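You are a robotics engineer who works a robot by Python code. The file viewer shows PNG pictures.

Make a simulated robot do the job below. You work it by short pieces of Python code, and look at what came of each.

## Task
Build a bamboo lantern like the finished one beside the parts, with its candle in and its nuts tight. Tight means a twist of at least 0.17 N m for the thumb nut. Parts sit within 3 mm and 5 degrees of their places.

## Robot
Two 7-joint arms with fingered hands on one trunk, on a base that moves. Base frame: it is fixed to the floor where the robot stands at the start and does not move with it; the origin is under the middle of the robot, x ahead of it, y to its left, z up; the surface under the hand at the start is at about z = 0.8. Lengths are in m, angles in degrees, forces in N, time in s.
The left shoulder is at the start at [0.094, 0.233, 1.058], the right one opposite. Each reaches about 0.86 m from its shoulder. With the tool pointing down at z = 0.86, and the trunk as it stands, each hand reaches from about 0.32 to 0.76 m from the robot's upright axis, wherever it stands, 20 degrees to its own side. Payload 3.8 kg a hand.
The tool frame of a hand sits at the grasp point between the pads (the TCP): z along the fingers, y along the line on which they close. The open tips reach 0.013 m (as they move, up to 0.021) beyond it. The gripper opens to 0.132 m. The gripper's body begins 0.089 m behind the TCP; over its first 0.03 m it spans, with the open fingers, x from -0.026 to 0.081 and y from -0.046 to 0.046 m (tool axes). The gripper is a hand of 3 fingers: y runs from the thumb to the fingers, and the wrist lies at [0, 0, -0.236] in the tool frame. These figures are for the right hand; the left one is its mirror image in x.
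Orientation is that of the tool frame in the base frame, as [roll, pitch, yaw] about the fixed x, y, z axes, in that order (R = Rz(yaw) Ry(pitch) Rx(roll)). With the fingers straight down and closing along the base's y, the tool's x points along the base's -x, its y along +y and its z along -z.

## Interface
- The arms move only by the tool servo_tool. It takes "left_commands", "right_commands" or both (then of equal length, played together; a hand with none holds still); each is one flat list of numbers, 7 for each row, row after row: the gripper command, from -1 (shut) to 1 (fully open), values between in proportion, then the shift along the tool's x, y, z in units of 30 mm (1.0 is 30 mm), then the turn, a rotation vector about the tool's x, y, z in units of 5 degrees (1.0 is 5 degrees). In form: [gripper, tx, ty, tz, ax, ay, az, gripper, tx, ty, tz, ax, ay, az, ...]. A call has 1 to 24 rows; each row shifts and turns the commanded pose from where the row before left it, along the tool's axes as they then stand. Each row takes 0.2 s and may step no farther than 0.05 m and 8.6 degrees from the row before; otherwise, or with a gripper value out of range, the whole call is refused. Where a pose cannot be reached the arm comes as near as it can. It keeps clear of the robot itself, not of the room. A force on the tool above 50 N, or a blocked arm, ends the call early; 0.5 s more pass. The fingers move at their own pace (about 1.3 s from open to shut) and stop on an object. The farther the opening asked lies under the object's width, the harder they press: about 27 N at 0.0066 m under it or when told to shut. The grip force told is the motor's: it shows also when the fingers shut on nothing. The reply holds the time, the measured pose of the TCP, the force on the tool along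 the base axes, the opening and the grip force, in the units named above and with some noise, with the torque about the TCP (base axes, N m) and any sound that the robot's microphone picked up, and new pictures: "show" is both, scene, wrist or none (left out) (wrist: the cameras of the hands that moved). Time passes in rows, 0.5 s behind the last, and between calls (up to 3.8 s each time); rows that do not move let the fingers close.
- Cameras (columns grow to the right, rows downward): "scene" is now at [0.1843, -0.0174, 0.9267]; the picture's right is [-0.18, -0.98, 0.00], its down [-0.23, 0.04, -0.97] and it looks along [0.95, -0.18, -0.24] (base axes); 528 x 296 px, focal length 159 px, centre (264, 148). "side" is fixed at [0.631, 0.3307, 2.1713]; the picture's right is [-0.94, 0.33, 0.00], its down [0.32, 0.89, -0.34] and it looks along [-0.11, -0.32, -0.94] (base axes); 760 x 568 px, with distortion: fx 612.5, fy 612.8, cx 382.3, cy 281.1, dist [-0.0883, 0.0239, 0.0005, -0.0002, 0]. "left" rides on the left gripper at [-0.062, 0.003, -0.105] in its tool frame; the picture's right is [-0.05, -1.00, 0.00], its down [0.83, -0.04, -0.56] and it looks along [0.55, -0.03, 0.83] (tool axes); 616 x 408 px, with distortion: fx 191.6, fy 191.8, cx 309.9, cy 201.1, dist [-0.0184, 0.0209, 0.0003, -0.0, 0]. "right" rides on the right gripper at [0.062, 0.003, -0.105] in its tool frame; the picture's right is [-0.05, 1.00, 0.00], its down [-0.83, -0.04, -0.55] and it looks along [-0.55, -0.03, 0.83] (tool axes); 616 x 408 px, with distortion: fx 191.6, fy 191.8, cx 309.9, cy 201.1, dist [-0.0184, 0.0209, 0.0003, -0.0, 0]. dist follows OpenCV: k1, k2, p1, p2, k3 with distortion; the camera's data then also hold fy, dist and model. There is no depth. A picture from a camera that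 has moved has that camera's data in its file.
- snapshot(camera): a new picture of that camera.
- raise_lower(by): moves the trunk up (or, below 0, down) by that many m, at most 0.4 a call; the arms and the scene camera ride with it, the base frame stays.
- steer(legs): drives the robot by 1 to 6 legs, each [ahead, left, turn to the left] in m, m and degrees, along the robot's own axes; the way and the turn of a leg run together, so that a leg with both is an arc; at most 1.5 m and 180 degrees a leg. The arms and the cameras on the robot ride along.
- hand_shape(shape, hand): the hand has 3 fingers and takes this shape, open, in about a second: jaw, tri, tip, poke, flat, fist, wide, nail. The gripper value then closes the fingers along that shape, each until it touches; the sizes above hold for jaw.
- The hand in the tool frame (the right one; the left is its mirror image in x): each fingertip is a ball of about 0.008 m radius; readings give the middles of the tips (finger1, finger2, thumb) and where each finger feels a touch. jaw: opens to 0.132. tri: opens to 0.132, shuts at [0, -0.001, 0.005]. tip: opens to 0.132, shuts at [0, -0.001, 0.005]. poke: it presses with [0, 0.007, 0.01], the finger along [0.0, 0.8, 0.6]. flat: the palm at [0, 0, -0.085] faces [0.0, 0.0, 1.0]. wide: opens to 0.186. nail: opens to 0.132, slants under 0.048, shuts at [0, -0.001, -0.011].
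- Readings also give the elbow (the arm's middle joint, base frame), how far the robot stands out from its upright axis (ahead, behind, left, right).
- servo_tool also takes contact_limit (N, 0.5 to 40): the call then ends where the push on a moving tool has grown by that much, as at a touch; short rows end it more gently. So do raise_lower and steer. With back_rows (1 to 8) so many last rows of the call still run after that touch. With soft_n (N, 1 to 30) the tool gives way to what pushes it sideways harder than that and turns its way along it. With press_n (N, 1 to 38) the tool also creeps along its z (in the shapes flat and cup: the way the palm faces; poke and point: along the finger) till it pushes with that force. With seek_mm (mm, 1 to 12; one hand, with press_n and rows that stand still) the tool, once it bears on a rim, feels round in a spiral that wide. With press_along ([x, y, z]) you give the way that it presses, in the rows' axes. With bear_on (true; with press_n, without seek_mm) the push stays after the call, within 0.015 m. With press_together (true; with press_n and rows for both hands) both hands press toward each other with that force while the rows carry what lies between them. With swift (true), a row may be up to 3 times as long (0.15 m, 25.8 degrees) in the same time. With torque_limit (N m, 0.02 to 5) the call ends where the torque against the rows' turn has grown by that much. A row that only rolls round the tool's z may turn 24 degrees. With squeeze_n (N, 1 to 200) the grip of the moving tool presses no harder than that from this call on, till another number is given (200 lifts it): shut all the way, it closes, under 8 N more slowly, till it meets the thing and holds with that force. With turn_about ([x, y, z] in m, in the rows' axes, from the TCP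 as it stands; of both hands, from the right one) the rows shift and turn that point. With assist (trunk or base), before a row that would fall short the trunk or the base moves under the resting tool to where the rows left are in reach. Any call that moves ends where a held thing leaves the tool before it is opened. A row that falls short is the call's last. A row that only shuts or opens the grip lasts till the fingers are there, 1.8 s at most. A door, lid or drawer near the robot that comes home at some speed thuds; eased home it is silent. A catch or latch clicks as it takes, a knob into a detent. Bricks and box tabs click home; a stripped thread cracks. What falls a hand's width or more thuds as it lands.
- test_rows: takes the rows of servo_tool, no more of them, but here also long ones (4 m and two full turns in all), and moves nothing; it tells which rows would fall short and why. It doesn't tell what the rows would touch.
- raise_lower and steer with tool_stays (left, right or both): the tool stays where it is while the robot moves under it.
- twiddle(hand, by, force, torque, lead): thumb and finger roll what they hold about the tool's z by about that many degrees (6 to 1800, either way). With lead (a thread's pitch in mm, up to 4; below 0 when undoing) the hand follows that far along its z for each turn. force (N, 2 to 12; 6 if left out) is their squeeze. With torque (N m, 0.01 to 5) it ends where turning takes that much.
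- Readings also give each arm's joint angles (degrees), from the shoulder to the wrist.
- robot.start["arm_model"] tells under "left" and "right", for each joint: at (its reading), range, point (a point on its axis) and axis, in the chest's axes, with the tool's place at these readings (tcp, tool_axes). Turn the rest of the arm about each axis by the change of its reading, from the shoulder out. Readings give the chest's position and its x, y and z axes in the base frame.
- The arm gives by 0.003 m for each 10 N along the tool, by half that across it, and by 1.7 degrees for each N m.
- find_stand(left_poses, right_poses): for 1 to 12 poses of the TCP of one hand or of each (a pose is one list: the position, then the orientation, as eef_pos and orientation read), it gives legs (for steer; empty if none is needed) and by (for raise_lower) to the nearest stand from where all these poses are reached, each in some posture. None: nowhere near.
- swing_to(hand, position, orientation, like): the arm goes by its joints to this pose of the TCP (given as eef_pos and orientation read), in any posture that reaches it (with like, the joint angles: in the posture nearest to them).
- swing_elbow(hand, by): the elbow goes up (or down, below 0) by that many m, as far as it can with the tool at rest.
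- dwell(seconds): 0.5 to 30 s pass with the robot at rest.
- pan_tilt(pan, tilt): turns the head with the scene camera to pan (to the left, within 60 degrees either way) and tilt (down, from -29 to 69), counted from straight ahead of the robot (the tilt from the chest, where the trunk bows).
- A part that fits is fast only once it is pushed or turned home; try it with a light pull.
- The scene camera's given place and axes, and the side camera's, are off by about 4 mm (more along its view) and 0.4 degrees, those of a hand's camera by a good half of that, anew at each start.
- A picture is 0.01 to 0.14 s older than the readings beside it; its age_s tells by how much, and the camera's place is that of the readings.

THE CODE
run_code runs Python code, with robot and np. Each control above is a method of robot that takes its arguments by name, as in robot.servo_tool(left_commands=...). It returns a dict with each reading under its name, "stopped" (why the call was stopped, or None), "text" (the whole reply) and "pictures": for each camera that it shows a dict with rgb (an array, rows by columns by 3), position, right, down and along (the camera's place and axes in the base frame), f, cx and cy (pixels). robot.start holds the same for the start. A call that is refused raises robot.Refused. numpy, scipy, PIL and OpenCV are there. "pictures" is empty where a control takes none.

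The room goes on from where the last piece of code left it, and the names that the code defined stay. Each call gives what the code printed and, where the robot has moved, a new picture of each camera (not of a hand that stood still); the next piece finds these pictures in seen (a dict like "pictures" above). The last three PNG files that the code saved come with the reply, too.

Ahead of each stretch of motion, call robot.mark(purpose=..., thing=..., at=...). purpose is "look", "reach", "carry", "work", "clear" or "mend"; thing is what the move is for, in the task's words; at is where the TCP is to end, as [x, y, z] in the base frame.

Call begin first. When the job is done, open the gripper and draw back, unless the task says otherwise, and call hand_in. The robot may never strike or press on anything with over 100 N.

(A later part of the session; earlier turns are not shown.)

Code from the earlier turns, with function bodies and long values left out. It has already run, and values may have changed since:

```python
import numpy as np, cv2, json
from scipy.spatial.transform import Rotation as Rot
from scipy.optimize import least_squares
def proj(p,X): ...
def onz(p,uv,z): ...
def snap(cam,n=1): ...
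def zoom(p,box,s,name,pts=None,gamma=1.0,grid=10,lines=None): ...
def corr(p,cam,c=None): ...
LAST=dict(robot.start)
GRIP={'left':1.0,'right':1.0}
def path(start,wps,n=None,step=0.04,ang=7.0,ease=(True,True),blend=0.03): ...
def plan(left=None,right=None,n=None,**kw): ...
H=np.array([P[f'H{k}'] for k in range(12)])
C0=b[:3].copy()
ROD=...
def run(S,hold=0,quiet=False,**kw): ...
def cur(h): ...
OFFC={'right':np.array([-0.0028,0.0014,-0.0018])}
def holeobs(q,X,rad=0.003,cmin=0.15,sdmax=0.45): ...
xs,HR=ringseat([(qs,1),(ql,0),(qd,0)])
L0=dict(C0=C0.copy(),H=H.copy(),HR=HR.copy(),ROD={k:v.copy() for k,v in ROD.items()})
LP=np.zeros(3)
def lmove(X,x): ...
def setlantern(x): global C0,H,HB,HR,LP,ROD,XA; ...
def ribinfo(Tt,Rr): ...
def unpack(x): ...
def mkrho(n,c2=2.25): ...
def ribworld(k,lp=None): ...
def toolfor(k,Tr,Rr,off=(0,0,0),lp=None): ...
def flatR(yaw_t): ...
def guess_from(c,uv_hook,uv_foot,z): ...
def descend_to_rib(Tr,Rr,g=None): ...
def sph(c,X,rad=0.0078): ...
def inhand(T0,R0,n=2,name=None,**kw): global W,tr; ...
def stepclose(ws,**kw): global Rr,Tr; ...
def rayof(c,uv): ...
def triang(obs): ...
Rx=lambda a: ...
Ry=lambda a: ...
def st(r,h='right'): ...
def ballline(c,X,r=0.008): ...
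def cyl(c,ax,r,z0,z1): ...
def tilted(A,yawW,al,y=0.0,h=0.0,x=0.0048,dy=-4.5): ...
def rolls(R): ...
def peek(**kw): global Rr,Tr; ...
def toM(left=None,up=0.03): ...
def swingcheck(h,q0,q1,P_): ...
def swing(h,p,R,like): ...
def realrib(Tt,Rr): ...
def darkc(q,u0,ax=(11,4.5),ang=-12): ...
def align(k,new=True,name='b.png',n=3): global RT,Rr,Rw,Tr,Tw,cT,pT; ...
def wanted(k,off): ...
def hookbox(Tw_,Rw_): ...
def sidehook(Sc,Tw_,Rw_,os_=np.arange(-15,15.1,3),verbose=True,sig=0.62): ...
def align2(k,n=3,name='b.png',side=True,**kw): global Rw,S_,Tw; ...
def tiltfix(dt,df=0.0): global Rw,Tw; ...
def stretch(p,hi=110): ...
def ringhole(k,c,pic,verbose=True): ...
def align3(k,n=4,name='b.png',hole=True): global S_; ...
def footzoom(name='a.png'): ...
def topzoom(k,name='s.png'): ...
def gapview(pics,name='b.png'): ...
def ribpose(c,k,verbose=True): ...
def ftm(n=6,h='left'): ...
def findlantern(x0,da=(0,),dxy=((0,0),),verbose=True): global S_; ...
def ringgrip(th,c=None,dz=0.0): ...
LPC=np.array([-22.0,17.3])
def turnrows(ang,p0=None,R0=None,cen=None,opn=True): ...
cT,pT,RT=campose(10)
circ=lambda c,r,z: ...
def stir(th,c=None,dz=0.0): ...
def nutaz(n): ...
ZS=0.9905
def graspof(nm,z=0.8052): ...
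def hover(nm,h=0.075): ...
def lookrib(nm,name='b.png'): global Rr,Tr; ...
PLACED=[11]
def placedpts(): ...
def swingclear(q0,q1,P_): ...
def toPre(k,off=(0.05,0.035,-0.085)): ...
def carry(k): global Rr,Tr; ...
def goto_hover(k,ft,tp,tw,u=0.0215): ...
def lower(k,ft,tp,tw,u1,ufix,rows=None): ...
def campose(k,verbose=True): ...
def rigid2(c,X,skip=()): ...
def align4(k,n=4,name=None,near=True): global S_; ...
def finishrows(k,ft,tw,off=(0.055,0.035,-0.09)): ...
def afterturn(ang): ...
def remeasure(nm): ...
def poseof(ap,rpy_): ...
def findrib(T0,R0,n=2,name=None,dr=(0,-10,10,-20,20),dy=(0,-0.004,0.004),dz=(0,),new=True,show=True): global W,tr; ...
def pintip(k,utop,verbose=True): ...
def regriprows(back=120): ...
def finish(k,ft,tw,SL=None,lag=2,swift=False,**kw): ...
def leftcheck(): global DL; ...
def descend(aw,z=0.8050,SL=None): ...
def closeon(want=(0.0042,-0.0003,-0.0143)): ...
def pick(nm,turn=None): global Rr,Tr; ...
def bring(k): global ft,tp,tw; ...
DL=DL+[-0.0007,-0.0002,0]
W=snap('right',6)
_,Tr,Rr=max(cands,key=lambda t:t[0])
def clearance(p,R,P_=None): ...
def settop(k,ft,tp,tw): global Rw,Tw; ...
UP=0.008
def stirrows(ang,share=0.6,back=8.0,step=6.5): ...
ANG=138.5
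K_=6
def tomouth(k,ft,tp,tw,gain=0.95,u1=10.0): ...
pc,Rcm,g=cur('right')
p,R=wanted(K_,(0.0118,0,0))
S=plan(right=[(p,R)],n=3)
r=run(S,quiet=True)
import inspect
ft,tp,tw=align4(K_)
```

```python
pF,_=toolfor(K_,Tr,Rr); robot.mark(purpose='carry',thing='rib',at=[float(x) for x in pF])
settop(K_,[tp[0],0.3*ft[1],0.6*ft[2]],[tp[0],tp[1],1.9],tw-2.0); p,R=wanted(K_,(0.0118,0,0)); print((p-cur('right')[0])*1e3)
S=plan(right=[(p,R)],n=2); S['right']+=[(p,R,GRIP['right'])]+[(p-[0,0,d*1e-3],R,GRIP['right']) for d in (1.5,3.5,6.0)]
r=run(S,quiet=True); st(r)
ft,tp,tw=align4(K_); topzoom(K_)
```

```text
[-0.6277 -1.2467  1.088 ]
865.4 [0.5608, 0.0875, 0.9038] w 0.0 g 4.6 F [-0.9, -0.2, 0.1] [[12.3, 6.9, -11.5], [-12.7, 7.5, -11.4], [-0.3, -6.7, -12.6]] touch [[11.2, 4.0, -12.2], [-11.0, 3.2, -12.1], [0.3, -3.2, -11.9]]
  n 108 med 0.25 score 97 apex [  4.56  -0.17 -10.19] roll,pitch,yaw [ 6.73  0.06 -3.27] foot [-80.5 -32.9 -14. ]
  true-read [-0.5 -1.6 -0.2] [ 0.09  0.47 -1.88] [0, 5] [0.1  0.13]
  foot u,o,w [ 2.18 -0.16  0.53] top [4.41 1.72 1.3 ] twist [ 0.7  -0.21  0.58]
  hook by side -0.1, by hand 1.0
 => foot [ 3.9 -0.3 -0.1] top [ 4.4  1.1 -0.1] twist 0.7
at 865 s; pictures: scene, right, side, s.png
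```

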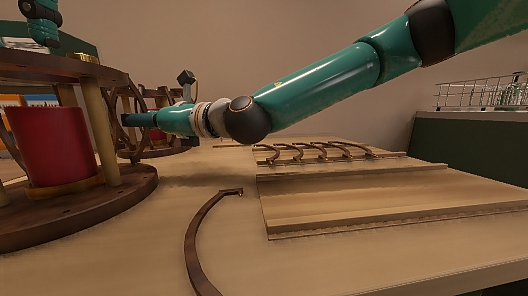

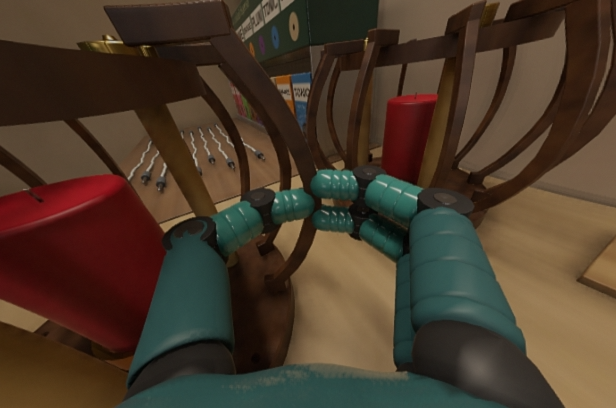

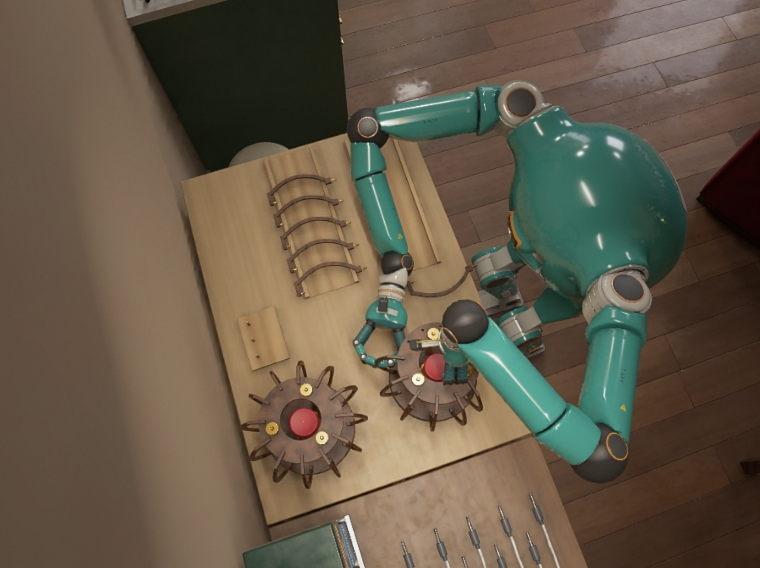

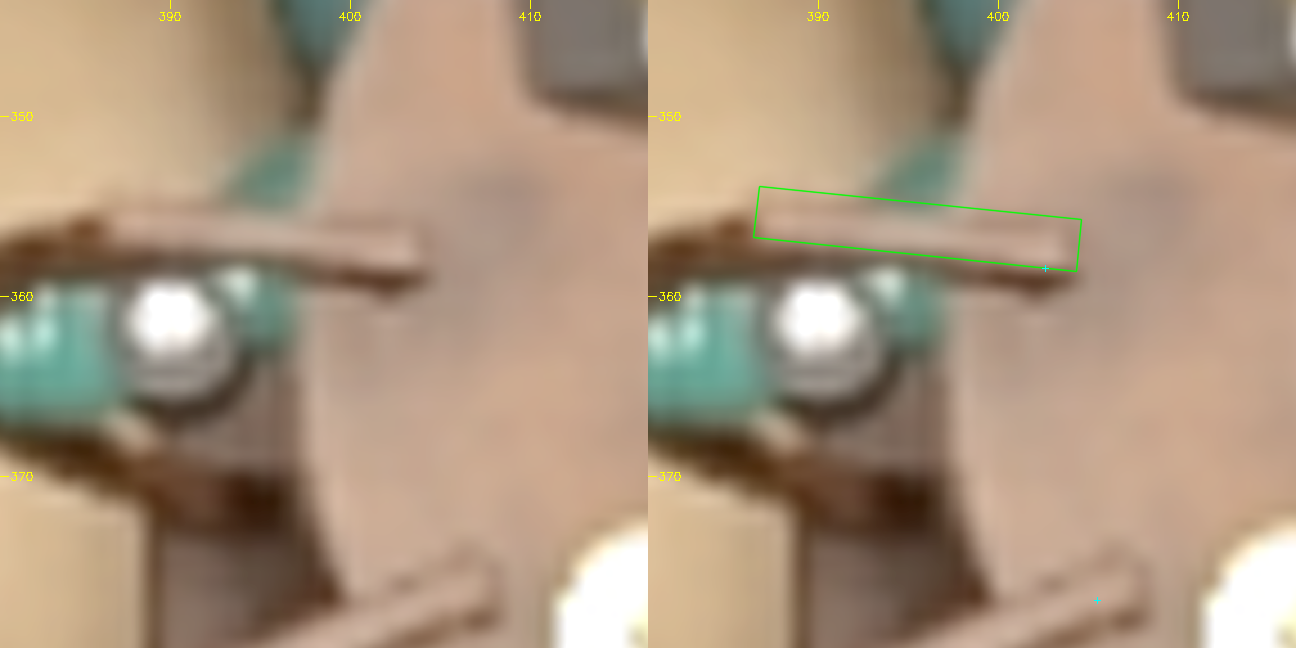

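```python
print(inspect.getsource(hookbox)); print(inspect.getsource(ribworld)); print(ZS,UP,DL,stirrows.lead)
def hookpts(k):
    Hk,Rd=ribworld(k); B=hookbox(Hk,Rd); return B
print((hookpts(6)-C0)*1e3, np.linalg.norm((HR[:12]-C0)[:,:2],axis=1).round(4))
tipsL=np.array(LAST['left_fingertips'])
for n in 'ABC':
    for lead in (-8,0,4.6):
        p,R=stir(nutaz(n)+lead); pt=p+DL+OFFC['left']; tips=pt+tipsL@R.T
        out=[]
        for t in tips:
            best=(9,None)
            for k in range(12):
                B=hookpts(k)[:4]; s=np.linspace(0,1,30)[:,None]; E=np.concatenate([B[i]+(B[(i+1)%4]-B[i])*s for i in range(4)])
                d=np.linalg.norm(E-t,axis=1).min()-0.008
                if d<best[0]: best=(d,k)
            out.append((round(best[0]*1e3,1),best[1],round(np.linalg.norm((t-C0)[:2])*1e3,1),round(min(np.linalg.norm((t-v)[:2]) for v in ROD.values())*1e3-19.7,1)))
        print(n,round(nutaz(n),1),lead,out)
```

```text
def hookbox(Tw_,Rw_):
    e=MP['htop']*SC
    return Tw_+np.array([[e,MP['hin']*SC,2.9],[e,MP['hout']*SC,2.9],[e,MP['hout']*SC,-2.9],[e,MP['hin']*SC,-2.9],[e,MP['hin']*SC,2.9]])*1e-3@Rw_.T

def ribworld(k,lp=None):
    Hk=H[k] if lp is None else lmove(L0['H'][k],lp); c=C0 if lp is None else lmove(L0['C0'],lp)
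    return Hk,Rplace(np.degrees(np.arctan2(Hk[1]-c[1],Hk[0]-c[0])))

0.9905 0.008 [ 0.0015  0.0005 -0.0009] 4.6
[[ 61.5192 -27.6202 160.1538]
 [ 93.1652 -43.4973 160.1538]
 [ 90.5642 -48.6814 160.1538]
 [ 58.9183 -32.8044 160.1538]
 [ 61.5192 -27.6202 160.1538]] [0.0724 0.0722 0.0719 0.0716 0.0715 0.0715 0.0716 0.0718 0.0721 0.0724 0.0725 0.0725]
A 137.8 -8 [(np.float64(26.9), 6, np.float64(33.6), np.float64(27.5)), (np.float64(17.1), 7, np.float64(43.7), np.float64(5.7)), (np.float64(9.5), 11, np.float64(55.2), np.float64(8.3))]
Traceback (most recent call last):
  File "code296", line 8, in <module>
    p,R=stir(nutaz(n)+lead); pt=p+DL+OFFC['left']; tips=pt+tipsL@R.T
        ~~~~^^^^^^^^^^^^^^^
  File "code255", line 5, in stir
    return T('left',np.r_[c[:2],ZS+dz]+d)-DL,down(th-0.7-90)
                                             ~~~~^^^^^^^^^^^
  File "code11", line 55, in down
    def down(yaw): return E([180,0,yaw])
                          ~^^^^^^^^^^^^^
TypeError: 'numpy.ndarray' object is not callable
at 865 s; pictures: none, as the robot has not moved
```

```python
import linecache,re
src=''.join(linecache.getlines('code11'))
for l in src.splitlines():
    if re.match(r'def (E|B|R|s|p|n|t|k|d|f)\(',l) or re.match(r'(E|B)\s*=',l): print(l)
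# look for other one-letter globals that functions rely on
import types
used={}
for nm_,fn_ in list(globals().items()):
    if isinstance(fn_,types.FunctionType):
        import dis
        def gl(code):
            o={i.argval for i in dis.get_instructions(code) if i.opname=='LOAD_GLOBAL'}
            for c_ in code.co_consts:
                if isinstance(c_,types.CodeType): o|=gl(c_)
            return o
        for g_ in gl(fn_.__code__):
            if len(g_)<=2 or g_ in ('best','out','lead','tips','src','used'): used.setdefault(g_,[]).append(nm_)
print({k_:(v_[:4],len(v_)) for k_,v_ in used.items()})
```

```text
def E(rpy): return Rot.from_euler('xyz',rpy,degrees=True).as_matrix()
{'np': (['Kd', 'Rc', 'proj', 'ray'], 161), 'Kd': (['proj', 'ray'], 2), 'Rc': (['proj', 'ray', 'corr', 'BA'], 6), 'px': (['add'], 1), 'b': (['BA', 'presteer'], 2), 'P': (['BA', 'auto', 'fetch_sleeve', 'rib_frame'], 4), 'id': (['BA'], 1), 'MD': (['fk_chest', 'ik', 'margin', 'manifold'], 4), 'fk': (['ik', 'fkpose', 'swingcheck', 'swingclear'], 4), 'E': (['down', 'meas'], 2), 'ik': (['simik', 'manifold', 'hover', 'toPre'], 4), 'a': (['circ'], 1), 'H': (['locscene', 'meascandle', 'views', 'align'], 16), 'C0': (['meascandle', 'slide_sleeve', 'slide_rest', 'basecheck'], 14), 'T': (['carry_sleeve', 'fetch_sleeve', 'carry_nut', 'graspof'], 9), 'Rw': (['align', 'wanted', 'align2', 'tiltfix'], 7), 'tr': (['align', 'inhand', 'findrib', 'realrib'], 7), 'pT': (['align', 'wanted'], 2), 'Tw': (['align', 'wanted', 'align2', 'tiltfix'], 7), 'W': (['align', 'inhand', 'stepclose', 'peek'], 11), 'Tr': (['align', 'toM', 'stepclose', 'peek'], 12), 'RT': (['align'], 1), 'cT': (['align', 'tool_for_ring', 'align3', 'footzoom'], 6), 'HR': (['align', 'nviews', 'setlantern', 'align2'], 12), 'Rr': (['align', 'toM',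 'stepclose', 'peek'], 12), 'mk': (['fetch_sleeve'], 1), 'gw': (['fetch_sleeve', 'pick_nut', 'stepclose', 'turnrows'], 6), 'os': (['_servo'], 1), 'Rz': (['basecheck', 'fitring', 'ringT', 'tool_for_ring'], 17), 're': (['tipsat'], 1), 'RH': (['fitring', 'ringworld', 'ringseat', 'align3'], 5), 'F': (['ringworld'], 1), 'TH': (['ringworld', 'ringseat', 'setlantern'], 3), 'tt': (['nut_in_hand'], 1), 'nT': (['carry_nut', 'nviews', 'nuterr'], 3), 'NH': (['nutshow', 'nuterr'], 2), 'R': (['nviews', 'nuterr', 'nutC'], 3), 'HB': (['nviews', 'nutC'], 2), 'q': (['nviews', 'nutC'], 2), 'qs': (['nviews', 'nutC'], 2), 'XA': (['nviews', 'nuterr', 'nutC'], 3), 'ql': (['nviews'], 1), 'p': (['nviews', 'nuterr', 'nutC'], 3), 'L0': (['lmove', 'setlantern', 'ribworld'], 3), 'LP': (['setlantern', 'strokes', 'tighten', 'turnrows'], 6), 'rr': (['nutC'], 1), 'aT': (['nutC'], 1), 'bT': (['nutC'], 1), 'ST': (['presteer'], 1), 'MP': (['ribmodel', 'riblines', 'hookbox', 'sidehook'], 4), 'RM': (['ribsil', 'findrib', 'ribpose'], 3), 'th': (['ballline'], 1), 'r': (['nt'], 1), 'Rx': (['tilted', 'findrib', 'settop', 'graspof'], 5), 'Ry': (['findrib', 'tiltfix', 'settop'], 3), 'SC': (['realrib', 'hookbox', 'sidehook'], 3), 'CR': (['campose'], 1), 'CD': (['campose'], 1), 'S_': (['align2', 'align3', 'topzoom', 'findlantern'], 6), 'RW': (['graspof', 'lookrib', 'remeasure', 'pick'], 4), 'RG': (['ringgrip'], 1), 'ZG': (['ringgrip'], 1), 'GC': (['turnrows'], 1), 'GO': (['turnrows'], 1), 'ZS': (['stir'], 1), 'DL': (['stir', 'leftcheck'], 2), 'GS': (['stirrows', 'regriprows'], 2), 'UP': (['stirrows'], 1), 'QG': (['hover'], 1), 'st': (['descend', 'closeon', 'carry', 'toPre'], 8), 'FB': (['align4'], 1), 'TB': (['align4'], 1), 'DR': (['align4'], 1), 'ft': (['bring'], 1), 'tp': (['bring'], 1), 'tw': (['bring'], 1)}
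at 865 s; pictures: none, as the robot has not moved
```

```python
def E(rpy): return Rot.from_euler('xyz',rpy,degrees=True).as_matrix()
def tipclear(tips,ks=range(12)):
    out=[]
    for t in tips:
        best=(9,None)
        for k in ks:
            B=hookpts(k)[:4]; s=np.linspace(0,1,30)[:,None]; Ed=np.concatenate([B[i]+(B[(i+1)%4]-B[i])*s for i in range(4)])
            d=np.linalg.norm(Ed-t,axis=1).min()-0.008
            if d<best[0]: best=(d,k)
        out.append((round(float(best[0]*1e3),1),best[1],'r%.1f'%(np.linalg.norm((t-C0)[:2])*1e3),'nut%.1f'%(min(np.linalg.norm((t-v)[:2]) for v in ROD.values())*1e3-19.7)))
    return out
def _t():
    for n in 'ABC':
        for lead in (-8,-4,0,4.6):
            p,R=stir(nutaz(n)+lead); pt=p+DL+OFFC['left']; print(n,round(nutaz(n),1),lead,tipclear(pt+tipsL@R.T))
_t()
```

```text
A 137.8 -8 [(26.9, 6, 'r33.6', 'nut27.5'), (17.1, 7, 'r43.7', 'nut5.7'), (9.5, 11, 'r55.2', 'nut8.3')]
A 137.8 -4 [(26.3, 6, 'r33.6', 'nut25.2'), (16.2, 7, 'r43.7', 'nut2.8'), (6.8, 11, 'r55.2', 'nut4.5')]
A 137.8 0 [(26.0, 6, 'r33.6', 'nut22.8'), (15.8, 7, 'r43.7', 'nut0.0'), (5.0, 11, 'r55.2', 'nut0.7')]
A 137.8 4.6 [(25.9, 6, 'r33.6', 'nut20.1'), (15.8, 7, 'r43.7', 'nut-2.9'), (4.3, 11, 'r55.2', 'nut-3.7')]
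B 257.8 -8 [(26.9, 10, 'r33.6', 'nut27.5'), (17.1, 11, 'r43.7', 'nut5.7'), (9.5, 3, 'r55.2', 'nut8.3')]
B 257.8 -4 [(26.3, 10, 'r33.6', 'nut25.2'), (16.2, 11, 'r43.7', 'nut2.8'), (6.8, 3, 'r55.2', 'nut4.5')]
B 257.8 0 [(26.0, 10, 'r33.6', 'nut22.8'), (15.8, 11, 'r43.7', 'nut0.0'), (5.0, 3, 'r55.2', 'nut0.7')]
B 257.8 4.6 [(25.9, 10, 'r33.6', 'nut20.1'), (15.8, 11, 'r43.7', 'nut-2.9'), (4.3, 3, 'r55.2', 'nut-3.7')]
C 17.8 -8 [(26.9, 2, 'r33.6', 'nut27.5'), (17.1, 3, 'r43.7', 'nut5.7'), (9.5, 7, 'r55.2', 'nut8.3')]
C 17.8 -4 [(26.3, 2, 'r33.6', 'nut25.2'), (16.2, 3, 'r43.7', 'nut2.8'), (6.8, 7, 'r55.2', 'nut4.5')]
C 17.8 0 [(26.0, 2, 'r33.6', 'nut22.8'), (15.8, 3, 'r43.7', 'nut0.0'), (5.0, 7, 'r55.2', 'nut0.7')]
C 17.8 4.6 [(25.9, 2, 'r33.6', 'nut20.1'), (15.8, 3, 'r43.7', 'nut-2.9'), (4.3, 7, 'r55.2', 'nut-3.7')]
at 865 s; pictures: none, as the robot has not moved
```

```python
ANG=168.5; finish(K_,ft,tw,stirrows(ANG),lag=0); afterturn(ANG)
```

```text
t 870.3 stopped None
870.3 [0.4285, 0.1175, 0.9995] w 0.0663 g 0.1 F [0.7, 0.6, 1.3] [[-11.2, 42.0, 4.3], [11.8, 40.1, 5.3], [-0.2, -42.3, 4.3]] touch None
870.3 [0.5509, -0.0086, 0.9543] w 0.0162 g 0.0 F [-0.1, 0.8, 0.1] [[11.8, 16.9, -10.9], [-11.7, 16.1, -10.8], [0.1, -18.8, -12.0]] touch None
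Traceback (most recent call last):
  File "code299", line 1, in <module>
    ANG=168.5; finish(K_,ft,tw,stirrows(ANG),lag=0); afterturn(ANG)
                                                     ~~~~~~~~~^^^^^
  File "code267", line 16, in afterturn
    x=findlantern(np.r_[LPC,ang],da=(0,-2.5,2.5,-5),dxy=[(0,0),tuple(LP[:2]-LPC),(3,0),(-3,0),(0,3),(0,-3)]); setlantern(x)
  File "code248", line 12, in findlantern
    if verbose: print('lantern',best[1].round(2),'n',best[2],'good %.1f med %.2f'%(best[0],best[3]))
                                ~~~~^^^
TypeError: 'NoneType' object is not subscriptable
at 870 s; pictures: scene, right, left, side
```

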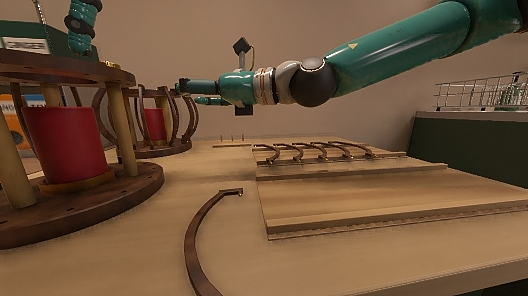

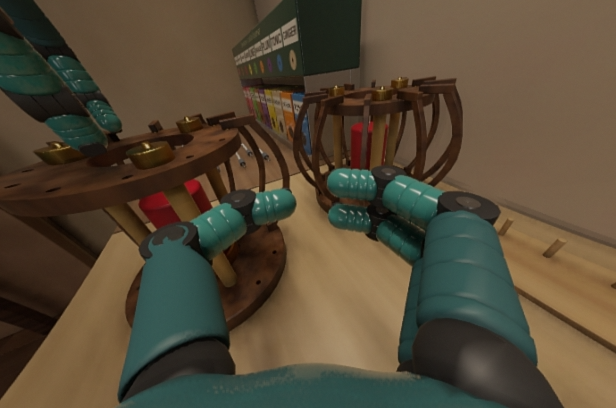

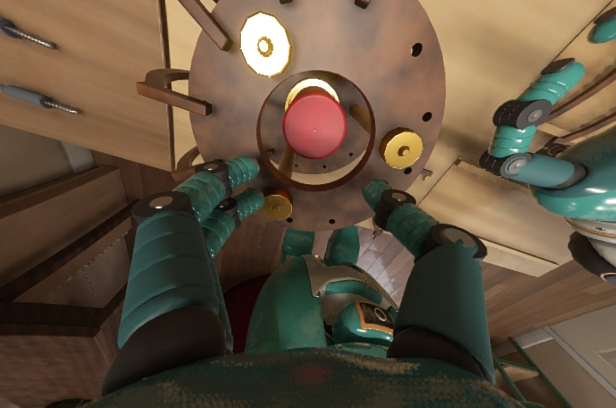

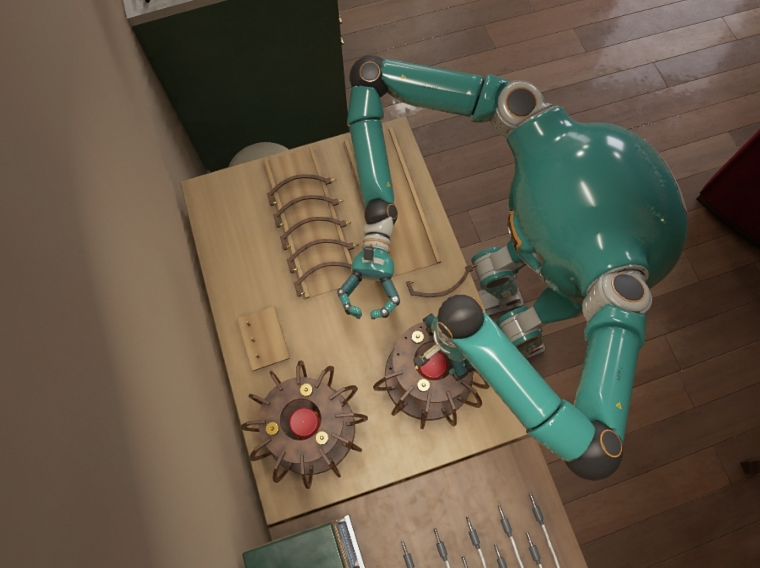

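```python
x0=np.r_[LPC,ANG]; XH=lmove(L0['HR'][:12],x0); XN=np.array([lmove(L0['ROD'][n_],x0) for n_ in 'ABC']); print(XN, L0['ROD'], L0['C0'])
S_=corr(snap('side',4),'side')
zoom(stretch(S_,230),(365,305,495,435),7,'s.png',proj(S_,np.r_[XH,XN]),0.8,20)
```

```text
[[0.388  0.1413 0.9893]
 [0.4619 0.0786 0.9893]
 [0.4793 0.174  0.9893]] {'A': array([0.5211, 0.1152, 0.9893]), 'B': array([0.4361, 0.1619, 0.9893]), 'C': array([0.4381, 0.0649, 0.9893])} [0.4651 0.114  0.8235]
at 870 s; pictures: s.png
```

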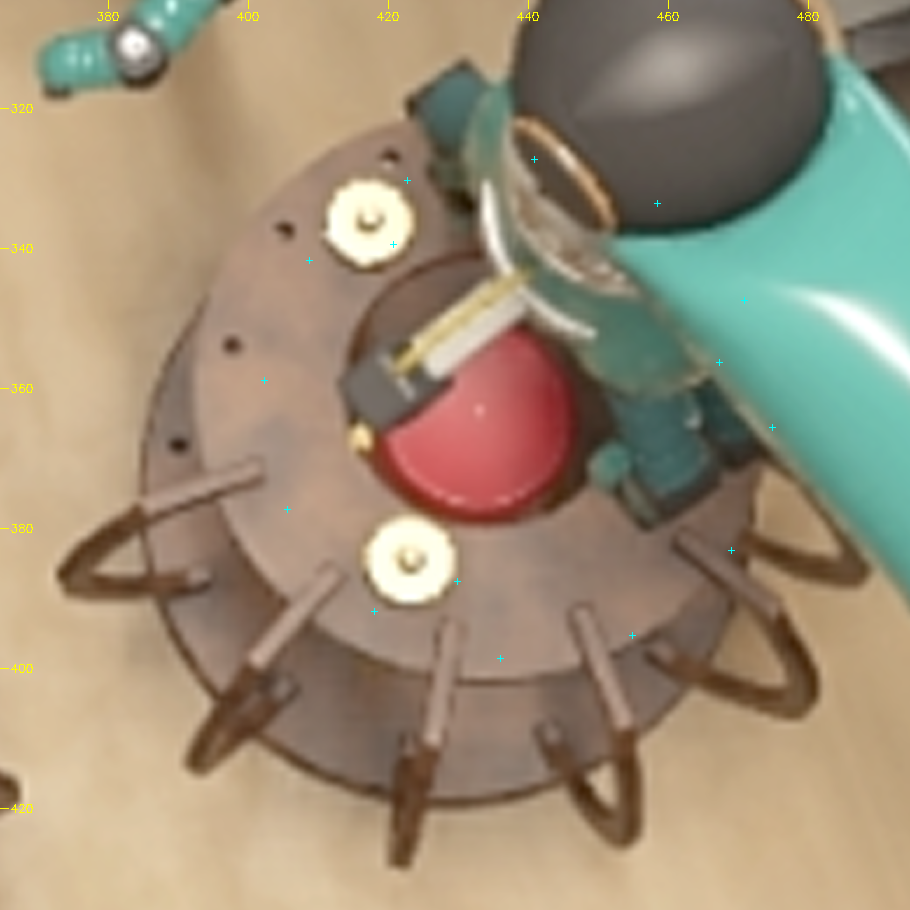

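```python
from scipy import ndimage as ndi
def nutblobs(c,centre):
    im=c['rgb'].astype(float); m=(im[...,0]>225)&(im[...,1]>205)
    yy,xx=np.mgrid[:m.shape[0],:m.shape[1]]; m&=np.hypot(xx-centre[0],yy-centre[1])<50
    m=ndi.binary_fill_holes(ndi.binary_closing(m,iterations=1)); lab,n=ndi.label(m); out=[]
    for i in range(1,n+1):
        a=lab==i; A=a.sum()
        if 90<A<160:
            cy,cx=ndi.center_of_mass(a); cov=np.cov(np.stack([xx[a],yy[a]])); ev=np.linalg.eigvalsh(cov)
            if ev[0]/ev[1]>0.72: out.append((cx,cy,A))
    return np.array(out).reshape(-1,3)
NUT0=np.array([np.r_[L0['ROD'][n_][:2],0.9835] for n_ in 'ABC'])
def findlantern2(x0,verbose=True,new=True):
    global S_
    if new: S_=corr(snap('side',4),'side')
    x0=np.array(x0,float); nb=nutblobs(S_,proj(S_,lmove(L0['C0']+[0,0,0.16],x0))[0]); U=proj(S_,lmove(NUT0,x0)); ni=[int(np.argmin(np.linalg.norm(U-b[:2],axis=1))) for b in nb]
    fr=[k for k in range(12) if k not in PLACED]; X0=np.r_[L0['HR'][[(k-4)%12 for k in fr]],L0['H'][fr]] if fr else np.zeros((0,3))
    def res(x,K=None,UV=None):
        o=[((proj(S_,lmove(NUT0[ni],x))-nb[:,:2])/0.4).ravel()] if len(ni) else []
        if K is not None and len(K): o.append(((proj(S_,lmove(X0[K],x))-UV)/0.25).ravel())
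        return np.concatenate(o+[(x-x0)/[15,15,4]])
    x=least_squares(res,x0).x; K=[]; e=np.zeros(0)
    for it in range(3):
        if not len(X0): break
        K,UV=holeobs(S_,lmove(X0,x),0.00275)
        if not len(K): break
        x=least_squares(res,x,args=(K,UV),loss='cauchy',f_scale=2).x; e=np.linalg.norm(proj(S_,lmove(X0[K],x))-UV,axis=1)
    if verbose: print('lantern',x.round(2),'nuts',ni,(proj(S_,lmove(NUT0[ni],x))-nb[:,:2]).round(2).tolist() if len(ni) else None,'holes',len(K),e.round(2))
    return x
def afterturn(ang):
    x=findlantern2(np.r_[LP[:2],ang]); setlantern(x)
    print('twists',[(j,round(float(rolls(ribworld(j)[1].T@ribpose(S_,j,False)[1])[0]),1)) for j in PLACED])
LPprev=LP.copy(); afterturn(ANG)
zoom(stretch(S_,230),(365,305,495,435),7,'s.png',proj(S_,np.r_[HR[:12],H,lmove(NUT0,LP)]),0.8,20,[proj(S_,hookpts(k_)) for k_ in PLACED])
leftcheck()
```

```text
lantern [-14.71   9.22 164.32] nuts [1, 2] [[0.18, 0.19], [-0.36, 0.14]] holes 5 [0.07 0.09 0.15 1.44 0.05]
twists [(11, 0.2), (10, -0.9), (9, 0.2), (8, -5.2), (7, -0.6), (6, 0.6)]
  left true-read [-1.7  1.3 -1.5] [-0.05  0.02  0.02] n 5 maxres 0.16
  left true-wanted [-1.2  0.9 -0.5] gaps [np.float64(19.2), np.float64(28.6)] heights [19.9 18.9 19.9]
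at 870 s; pictures: s.png
```

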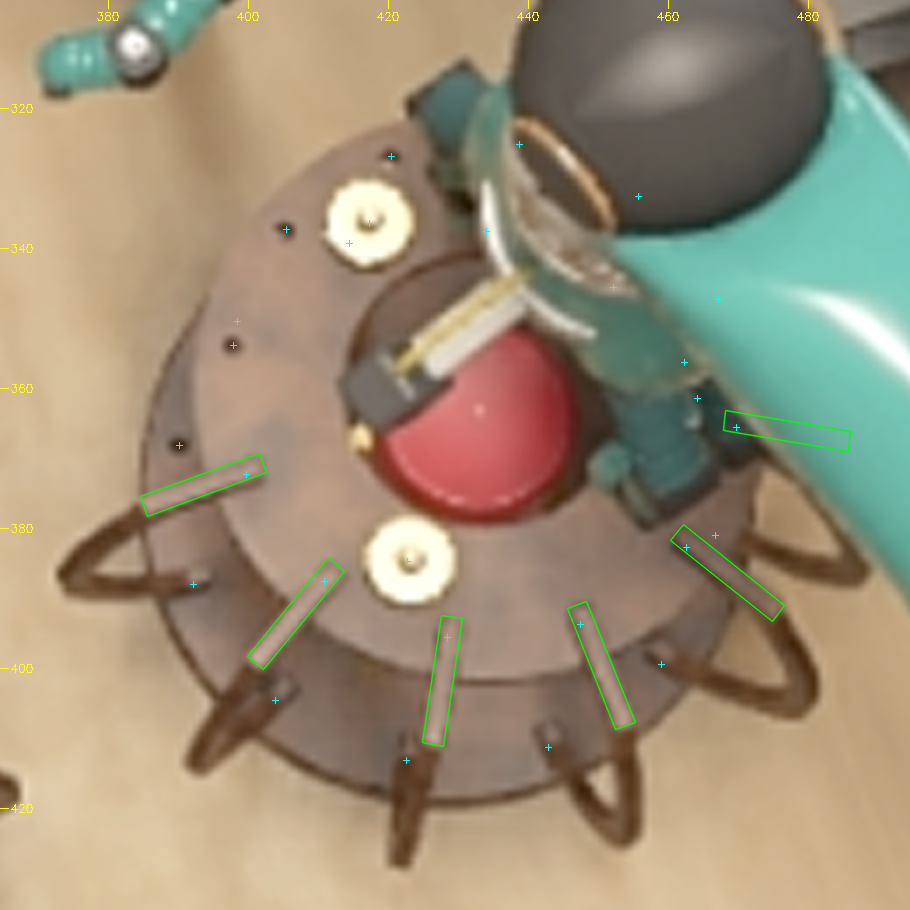

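```python
K_=5; pick('F4'); bring(K_)
```

```text
side F4 [0. 0. 0.] (np.int64(140), np.float64(0.12490922265223924))
  swing [116.  80. -83.  82. -80.  89. -58.] [0.841 0.13  0.232]
t 873.7 stopped: None
  right [0.585, -0.4527, 0.8794] [178.0, 0.2, -5.1] F [-0.1, 0.3, -0.4] T [0.01, 0.01, 0.03] w 0.0163 g 0.1 q [113.8, 80.0, -79.7, 81.1, -81.0, 90.7, -57.8]
  n 139 med 0.27 score 128 apex [ 5.2  -2.63 63.57] roll,pitch,yaw [ 2.18 -0.77 -4.68] foot [-80.6 -33.5  61.2]
  apex by reading [ 0.59   -0.4527  0.8158] yaw -0.4 side [ 0.5905 -0.4497  0.8215] cmd-read [0.6 1.8 0.8]
875.3 [0.5851, -0.4529, 0.8026] w 0.0163 g 0.0 F [-0.3, 0.1, 0.1] [[11.8, 16.9, -10.9], [-11.7, 16.1, -10.8], [0.1, -18.8, -12.0]] touch None
  n 134 med 0.28 score 112 apex [  3.13  -0.56 -14.07] roll,pitch,yaw [ 3.07 -0.06 -3.62] foot [-82.1 -33.  -15.9]
877.6 [0.5851, -0.4529, 0.8029] w 0.0068 g 5.0 F [-0.2, 1.3, 0.6] [[11.8, 9.8, -10.8], [-11.3, 11.9, -11.8], [-0.2, -11.0, -13.2]] touch [[11.1, 4.0, -12.0], [-9.8, 4.5, -11.8], [1.2, -4.5, -12.7]]
  n 123 med 0.25 score 105 apex [  3.26   0.05 -14.13] roll,pitch,yaw [ 2.18 -0.19 -3.67] foot [-82.  -32.3 -15.7]
  rows 17 rib z [0.826 0.847 0.863 0.875 0.886 0.897 0.908 0.919 0.929 0.932 0.93  0.927 0.924 0.921 0.917 0.915 0.915]
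881.6 [0.5225, -0.1008, 0.9464] w 0.0046 g 5.2 F [-0.1, -0.5, -0.8] [[11.8, 9.8, -10.8], [-11.9, 10.5, -10.9], [-0.2, -11.0, -13.2]] touch [[10.9, 3.1, -10.8], [-10.2, 2.9, -11.6], [0.1, -4.1, -12.2]]
  n 112 med 0.29 score 98 apex [  4.08  -0.17 -14.92] roll,pitch,yaw [ 2.58 -0.33 -1.59] foot [-79.9 -35.6 -17. ]
  swing [ 114.   61. -101.  119.  -48.  -36. -131.] [0.896 0.12  0.23 ] [0.857 0.119 0.252] ribs 0.119
884.2 [0.5575, -0.0141, 0.9515] w 0.0043 g 4.8 F [-1.1, 0.3, -0.4] [[11.8, 9.8, -10.8], [-12.1, 8.9, -11.3], [0.8, -10.8, -11.6]] touch [[11.5, 3.4, -11.2], [-10.9, 3.2, -10.2], [1.2, -4.1, -11.9]]
  n 111 med 0.24 score 104 apex [  3.24  -0.4  -13.47] roll,pitch,yaw [ 4.06  1.33 -2.66] foot [-81.4 -34.4 -13.9]
  true-read [-1.3 -0.1  1. ] [-0.01 -0.01 -0.5 ] [0, 1, 4, 5] [0.23 0.19 0.21 0.25]
  foot u,o,w [ 48.36  36.99 -79.14] top [ 50.07  33.65 -83.67] twist [ 1.11  1.71 -1.32]
  ring hole alone [0.  0.3 0.4] fit [0.  0.1 0.1] 3
 => foot [ 50.1  36.9 -79.7] top [ 50.1  32.4 -84. ] twist 1.1
886.0 [0.5669, 0.073, 0.9192] w 0.0039 g 5.2 F [0.5, 0.4, 0.0] [[11.8, 9.8, -10.8], [-12.1, 8.9, -11.3], [0.8, -10.8, -11.6]] touch [[10.0, 3.1, -10.8], [-10.4, 3.4, -11.9], [-0.5, -4.6, -12.3]]
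  n 108 med 0.25 score 104 apex [  3.51  -0.3  -13.06] roll,pitch,yaw [ 4.35 -0.29 -2.23] foot [-80.9 -34.7 -16.1]
  true-read [-0.8  0.8  1.5] [-0.01 -0.15 -0.26] [5] [0.09]
  foot u,o,w [18.82 -0.65 -2.26] top [21.12  2.01  1.7 ] twist [ 1.63 -1.48  1.02]
  hook by side -1.7, by hand 1.3
  ring hole do -0.6 contrast 16
 => foot [20.5 -0.7 -2.9] top [21.1  3.2 -1.7] twist 1.6
  pin tip px [275.2 299.9] (model [277. 301.]) contrast 0.10 -> h,o,w [ 5.1 -2.1 -2.6]
at 886 s; pictures: scene, right, side, a.png, s.png
```

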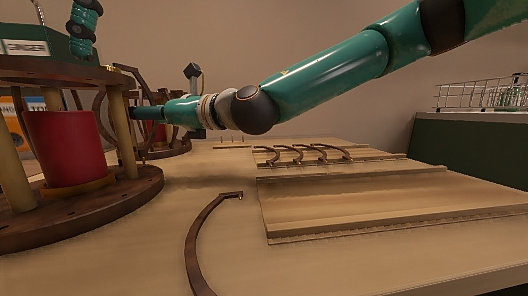

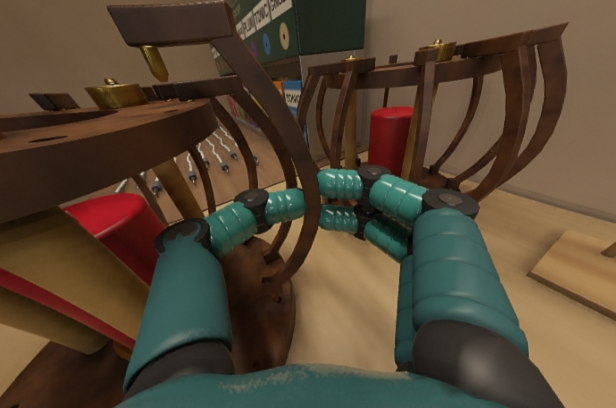

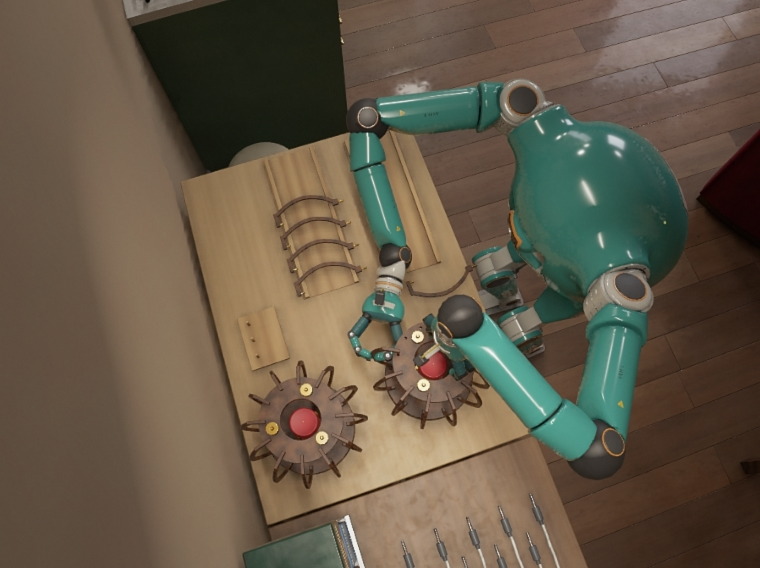

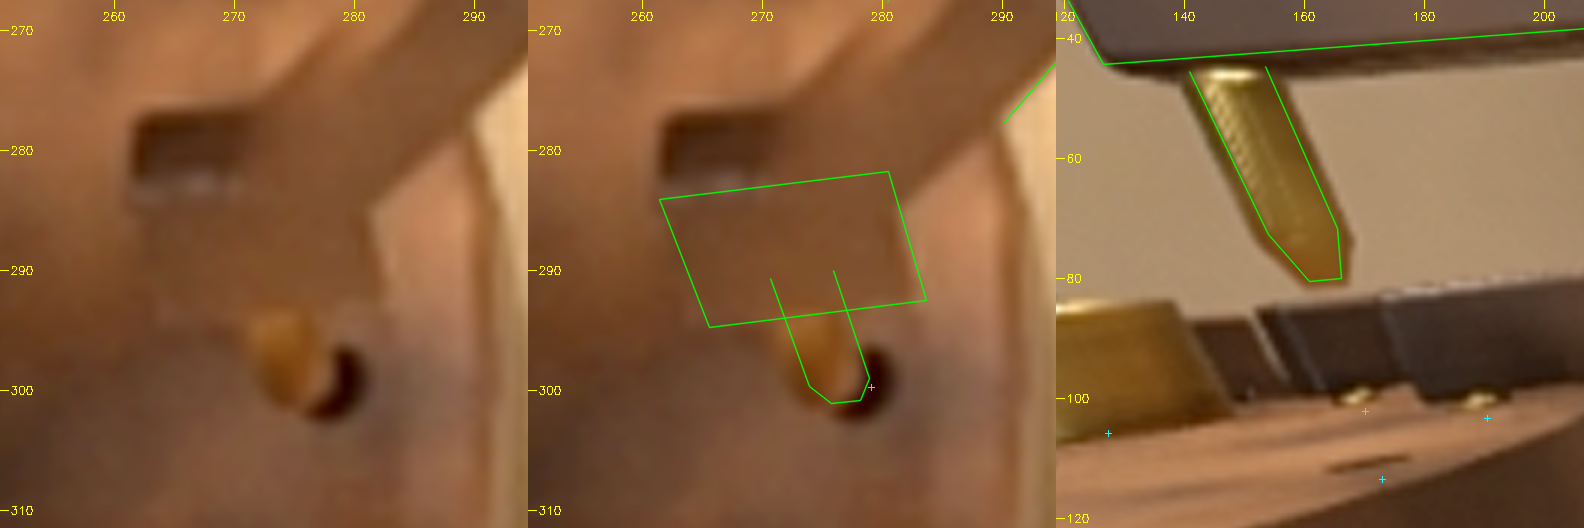

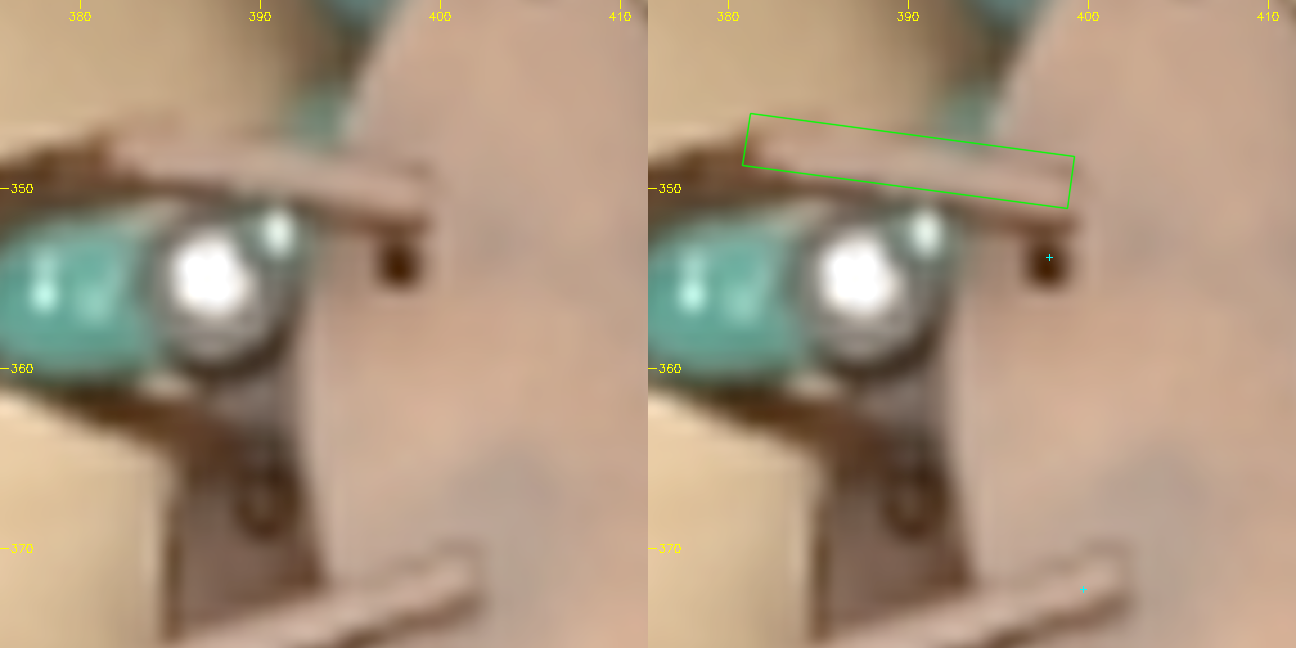

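```python
ft=np.array([20.5,-0.6,-2.7]); tp=np.array([21.1,3.0,-1.7]); lower(K_,ft,tp,tw,12.8,19); ft,tp,tw=align4(K_); footzoom(); topzoom(K_)
```

```text
887.4 [0.5677, 0.0753, 0.9147] w 0.0032 g 5.1 F [1.2, 0.6, 1.2] [[12.0, 8.4, -11.2], [-12.6, 7.6, -11.6], [0.0, -9.9, -13.6]] touch [[11.1, 2.7, -10.6], [-10.3, 2.5, -12.1], [0.6, -3.4, -11.8]]
  n 104 med 0.24 score 94 apex [  3.78  -0.26 -12.95] roll,pitch,yaw [ 4.8  -1.82 -1.78] foot [-80.3 -35.1 -18.6]
  true-read [0.3 1.2 2.2] [-0.01 -0.18 -0.27] [5] [0.13]
  foot u,o,w [14.66  0.86 -0.74] top [16.69  1.25  5.94] twist [ 2.09 -2.57  0.21]
  hook by side 4.2, by hand 5.6
  ring hole do 0.0 contrast -1
 => foot [16.4  0.8 -1.3] top [16.7  1.4  4.2] twist 2.1
at 887 s; pictures: scene, right, side, a.png, s.png
```

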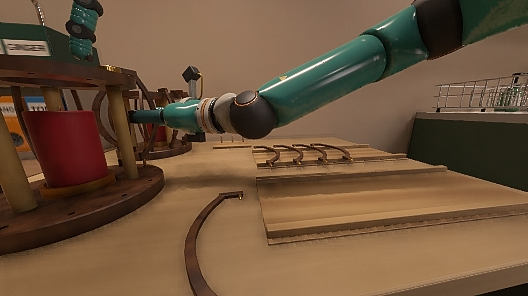

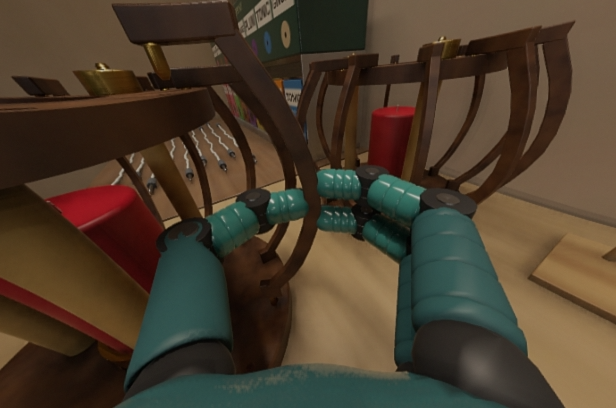

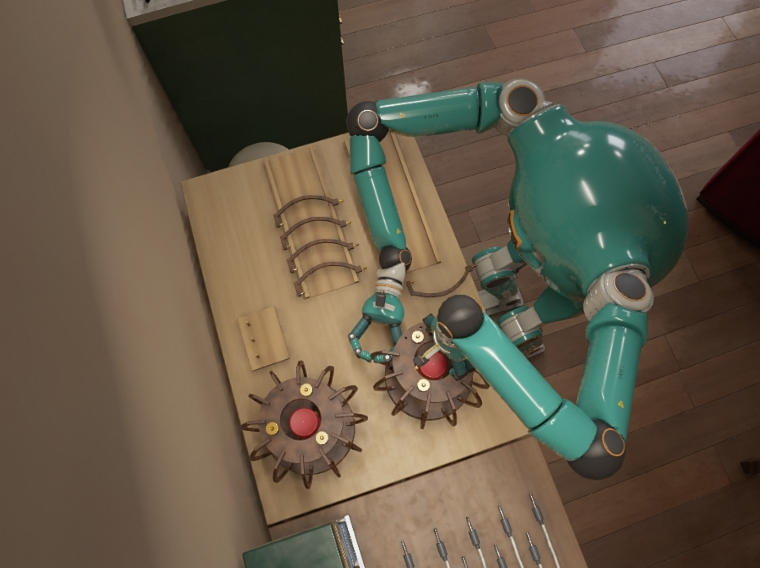

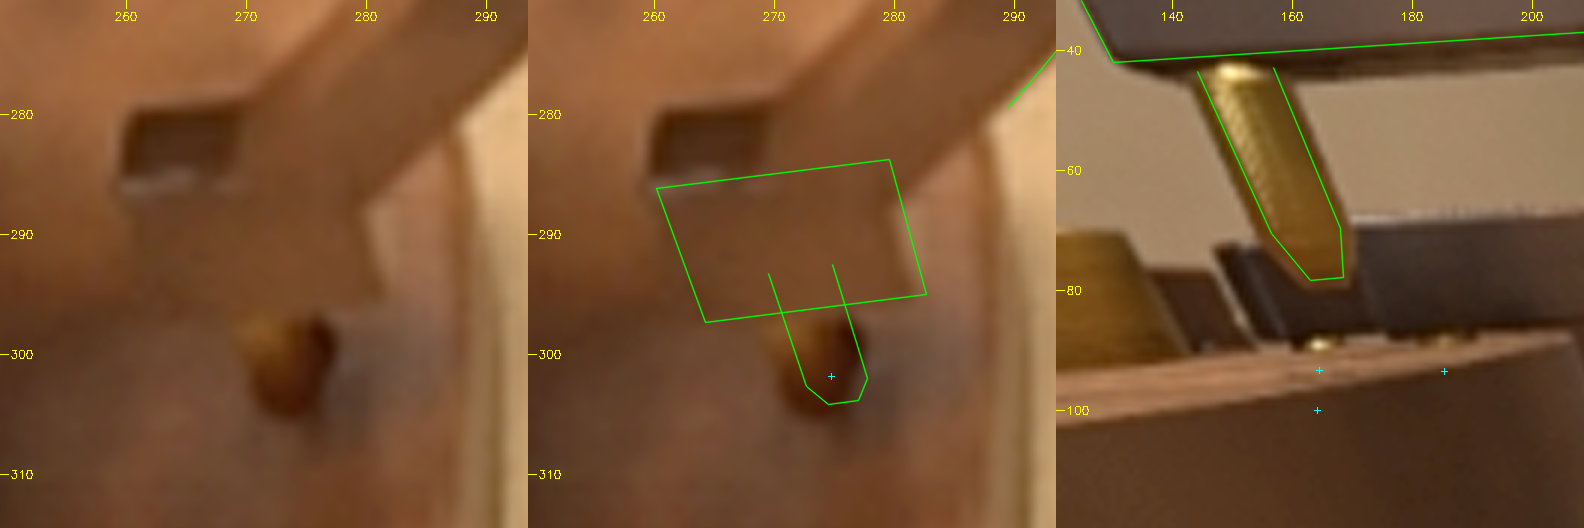

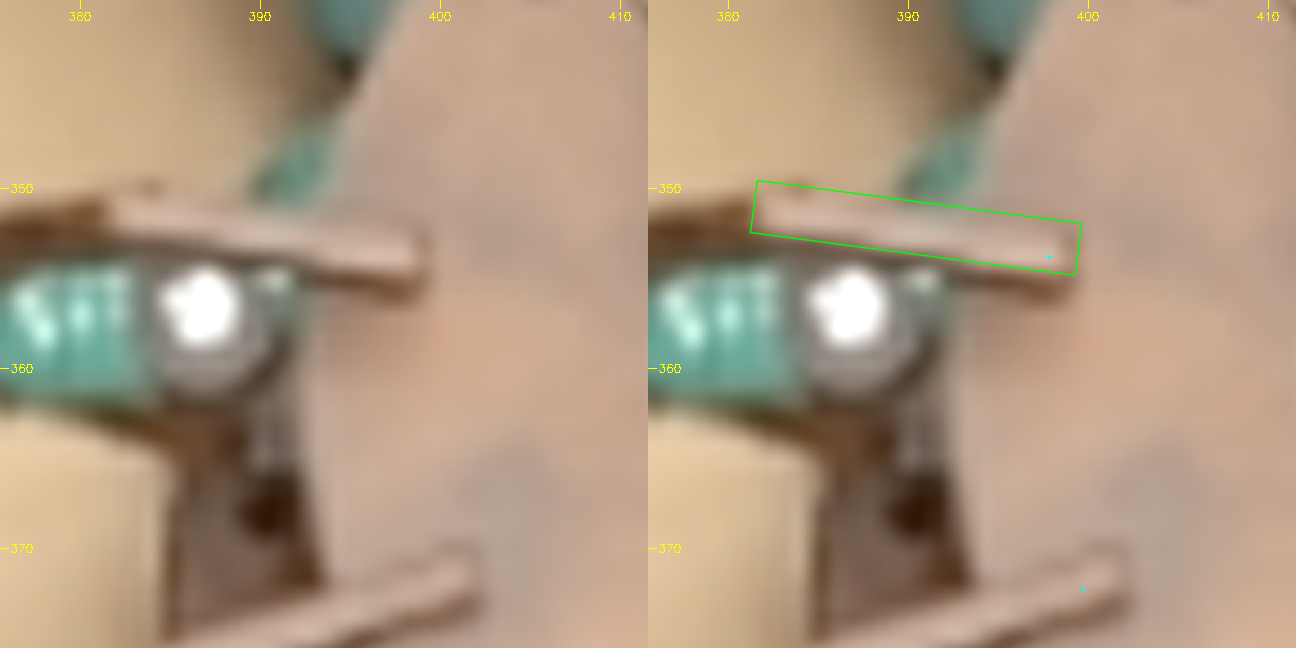

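```python
Hk,Rd=ribworld(K_)
def pxoff(tip,hole,h=0.0):
    """pin tip (px, h mm over the base) against the hole (px): o,w in mm"""
    Hk,Rd=ribworld(K_); c=dict(cT); a=onz(c,hole,Hk[2])[0]; b=onz(c,tip,Hk[2]+h*1e-3)[0]; return (Rd.T@(b-a)*1e3).round(1)
print(pxoff((273.4,303.9),(274.3,299.4)), pintip(K_,tp[0]))
zoom(stretch(W,120),(260,288,290,313),30,'a.png',None,0.7,5)
```

```text
pin tip px [273.3 303.9] (model [275.8 304.1]) contrast 0.07 -> h,o,w [ 0.7 -0.9 -1.9]
[ 0.  -0.4 -3.7] (array([ 0.6907, -0.8638, -1.9025]), np.float64(0.07392404314902343))
at 887 s; pictures: a.png
```

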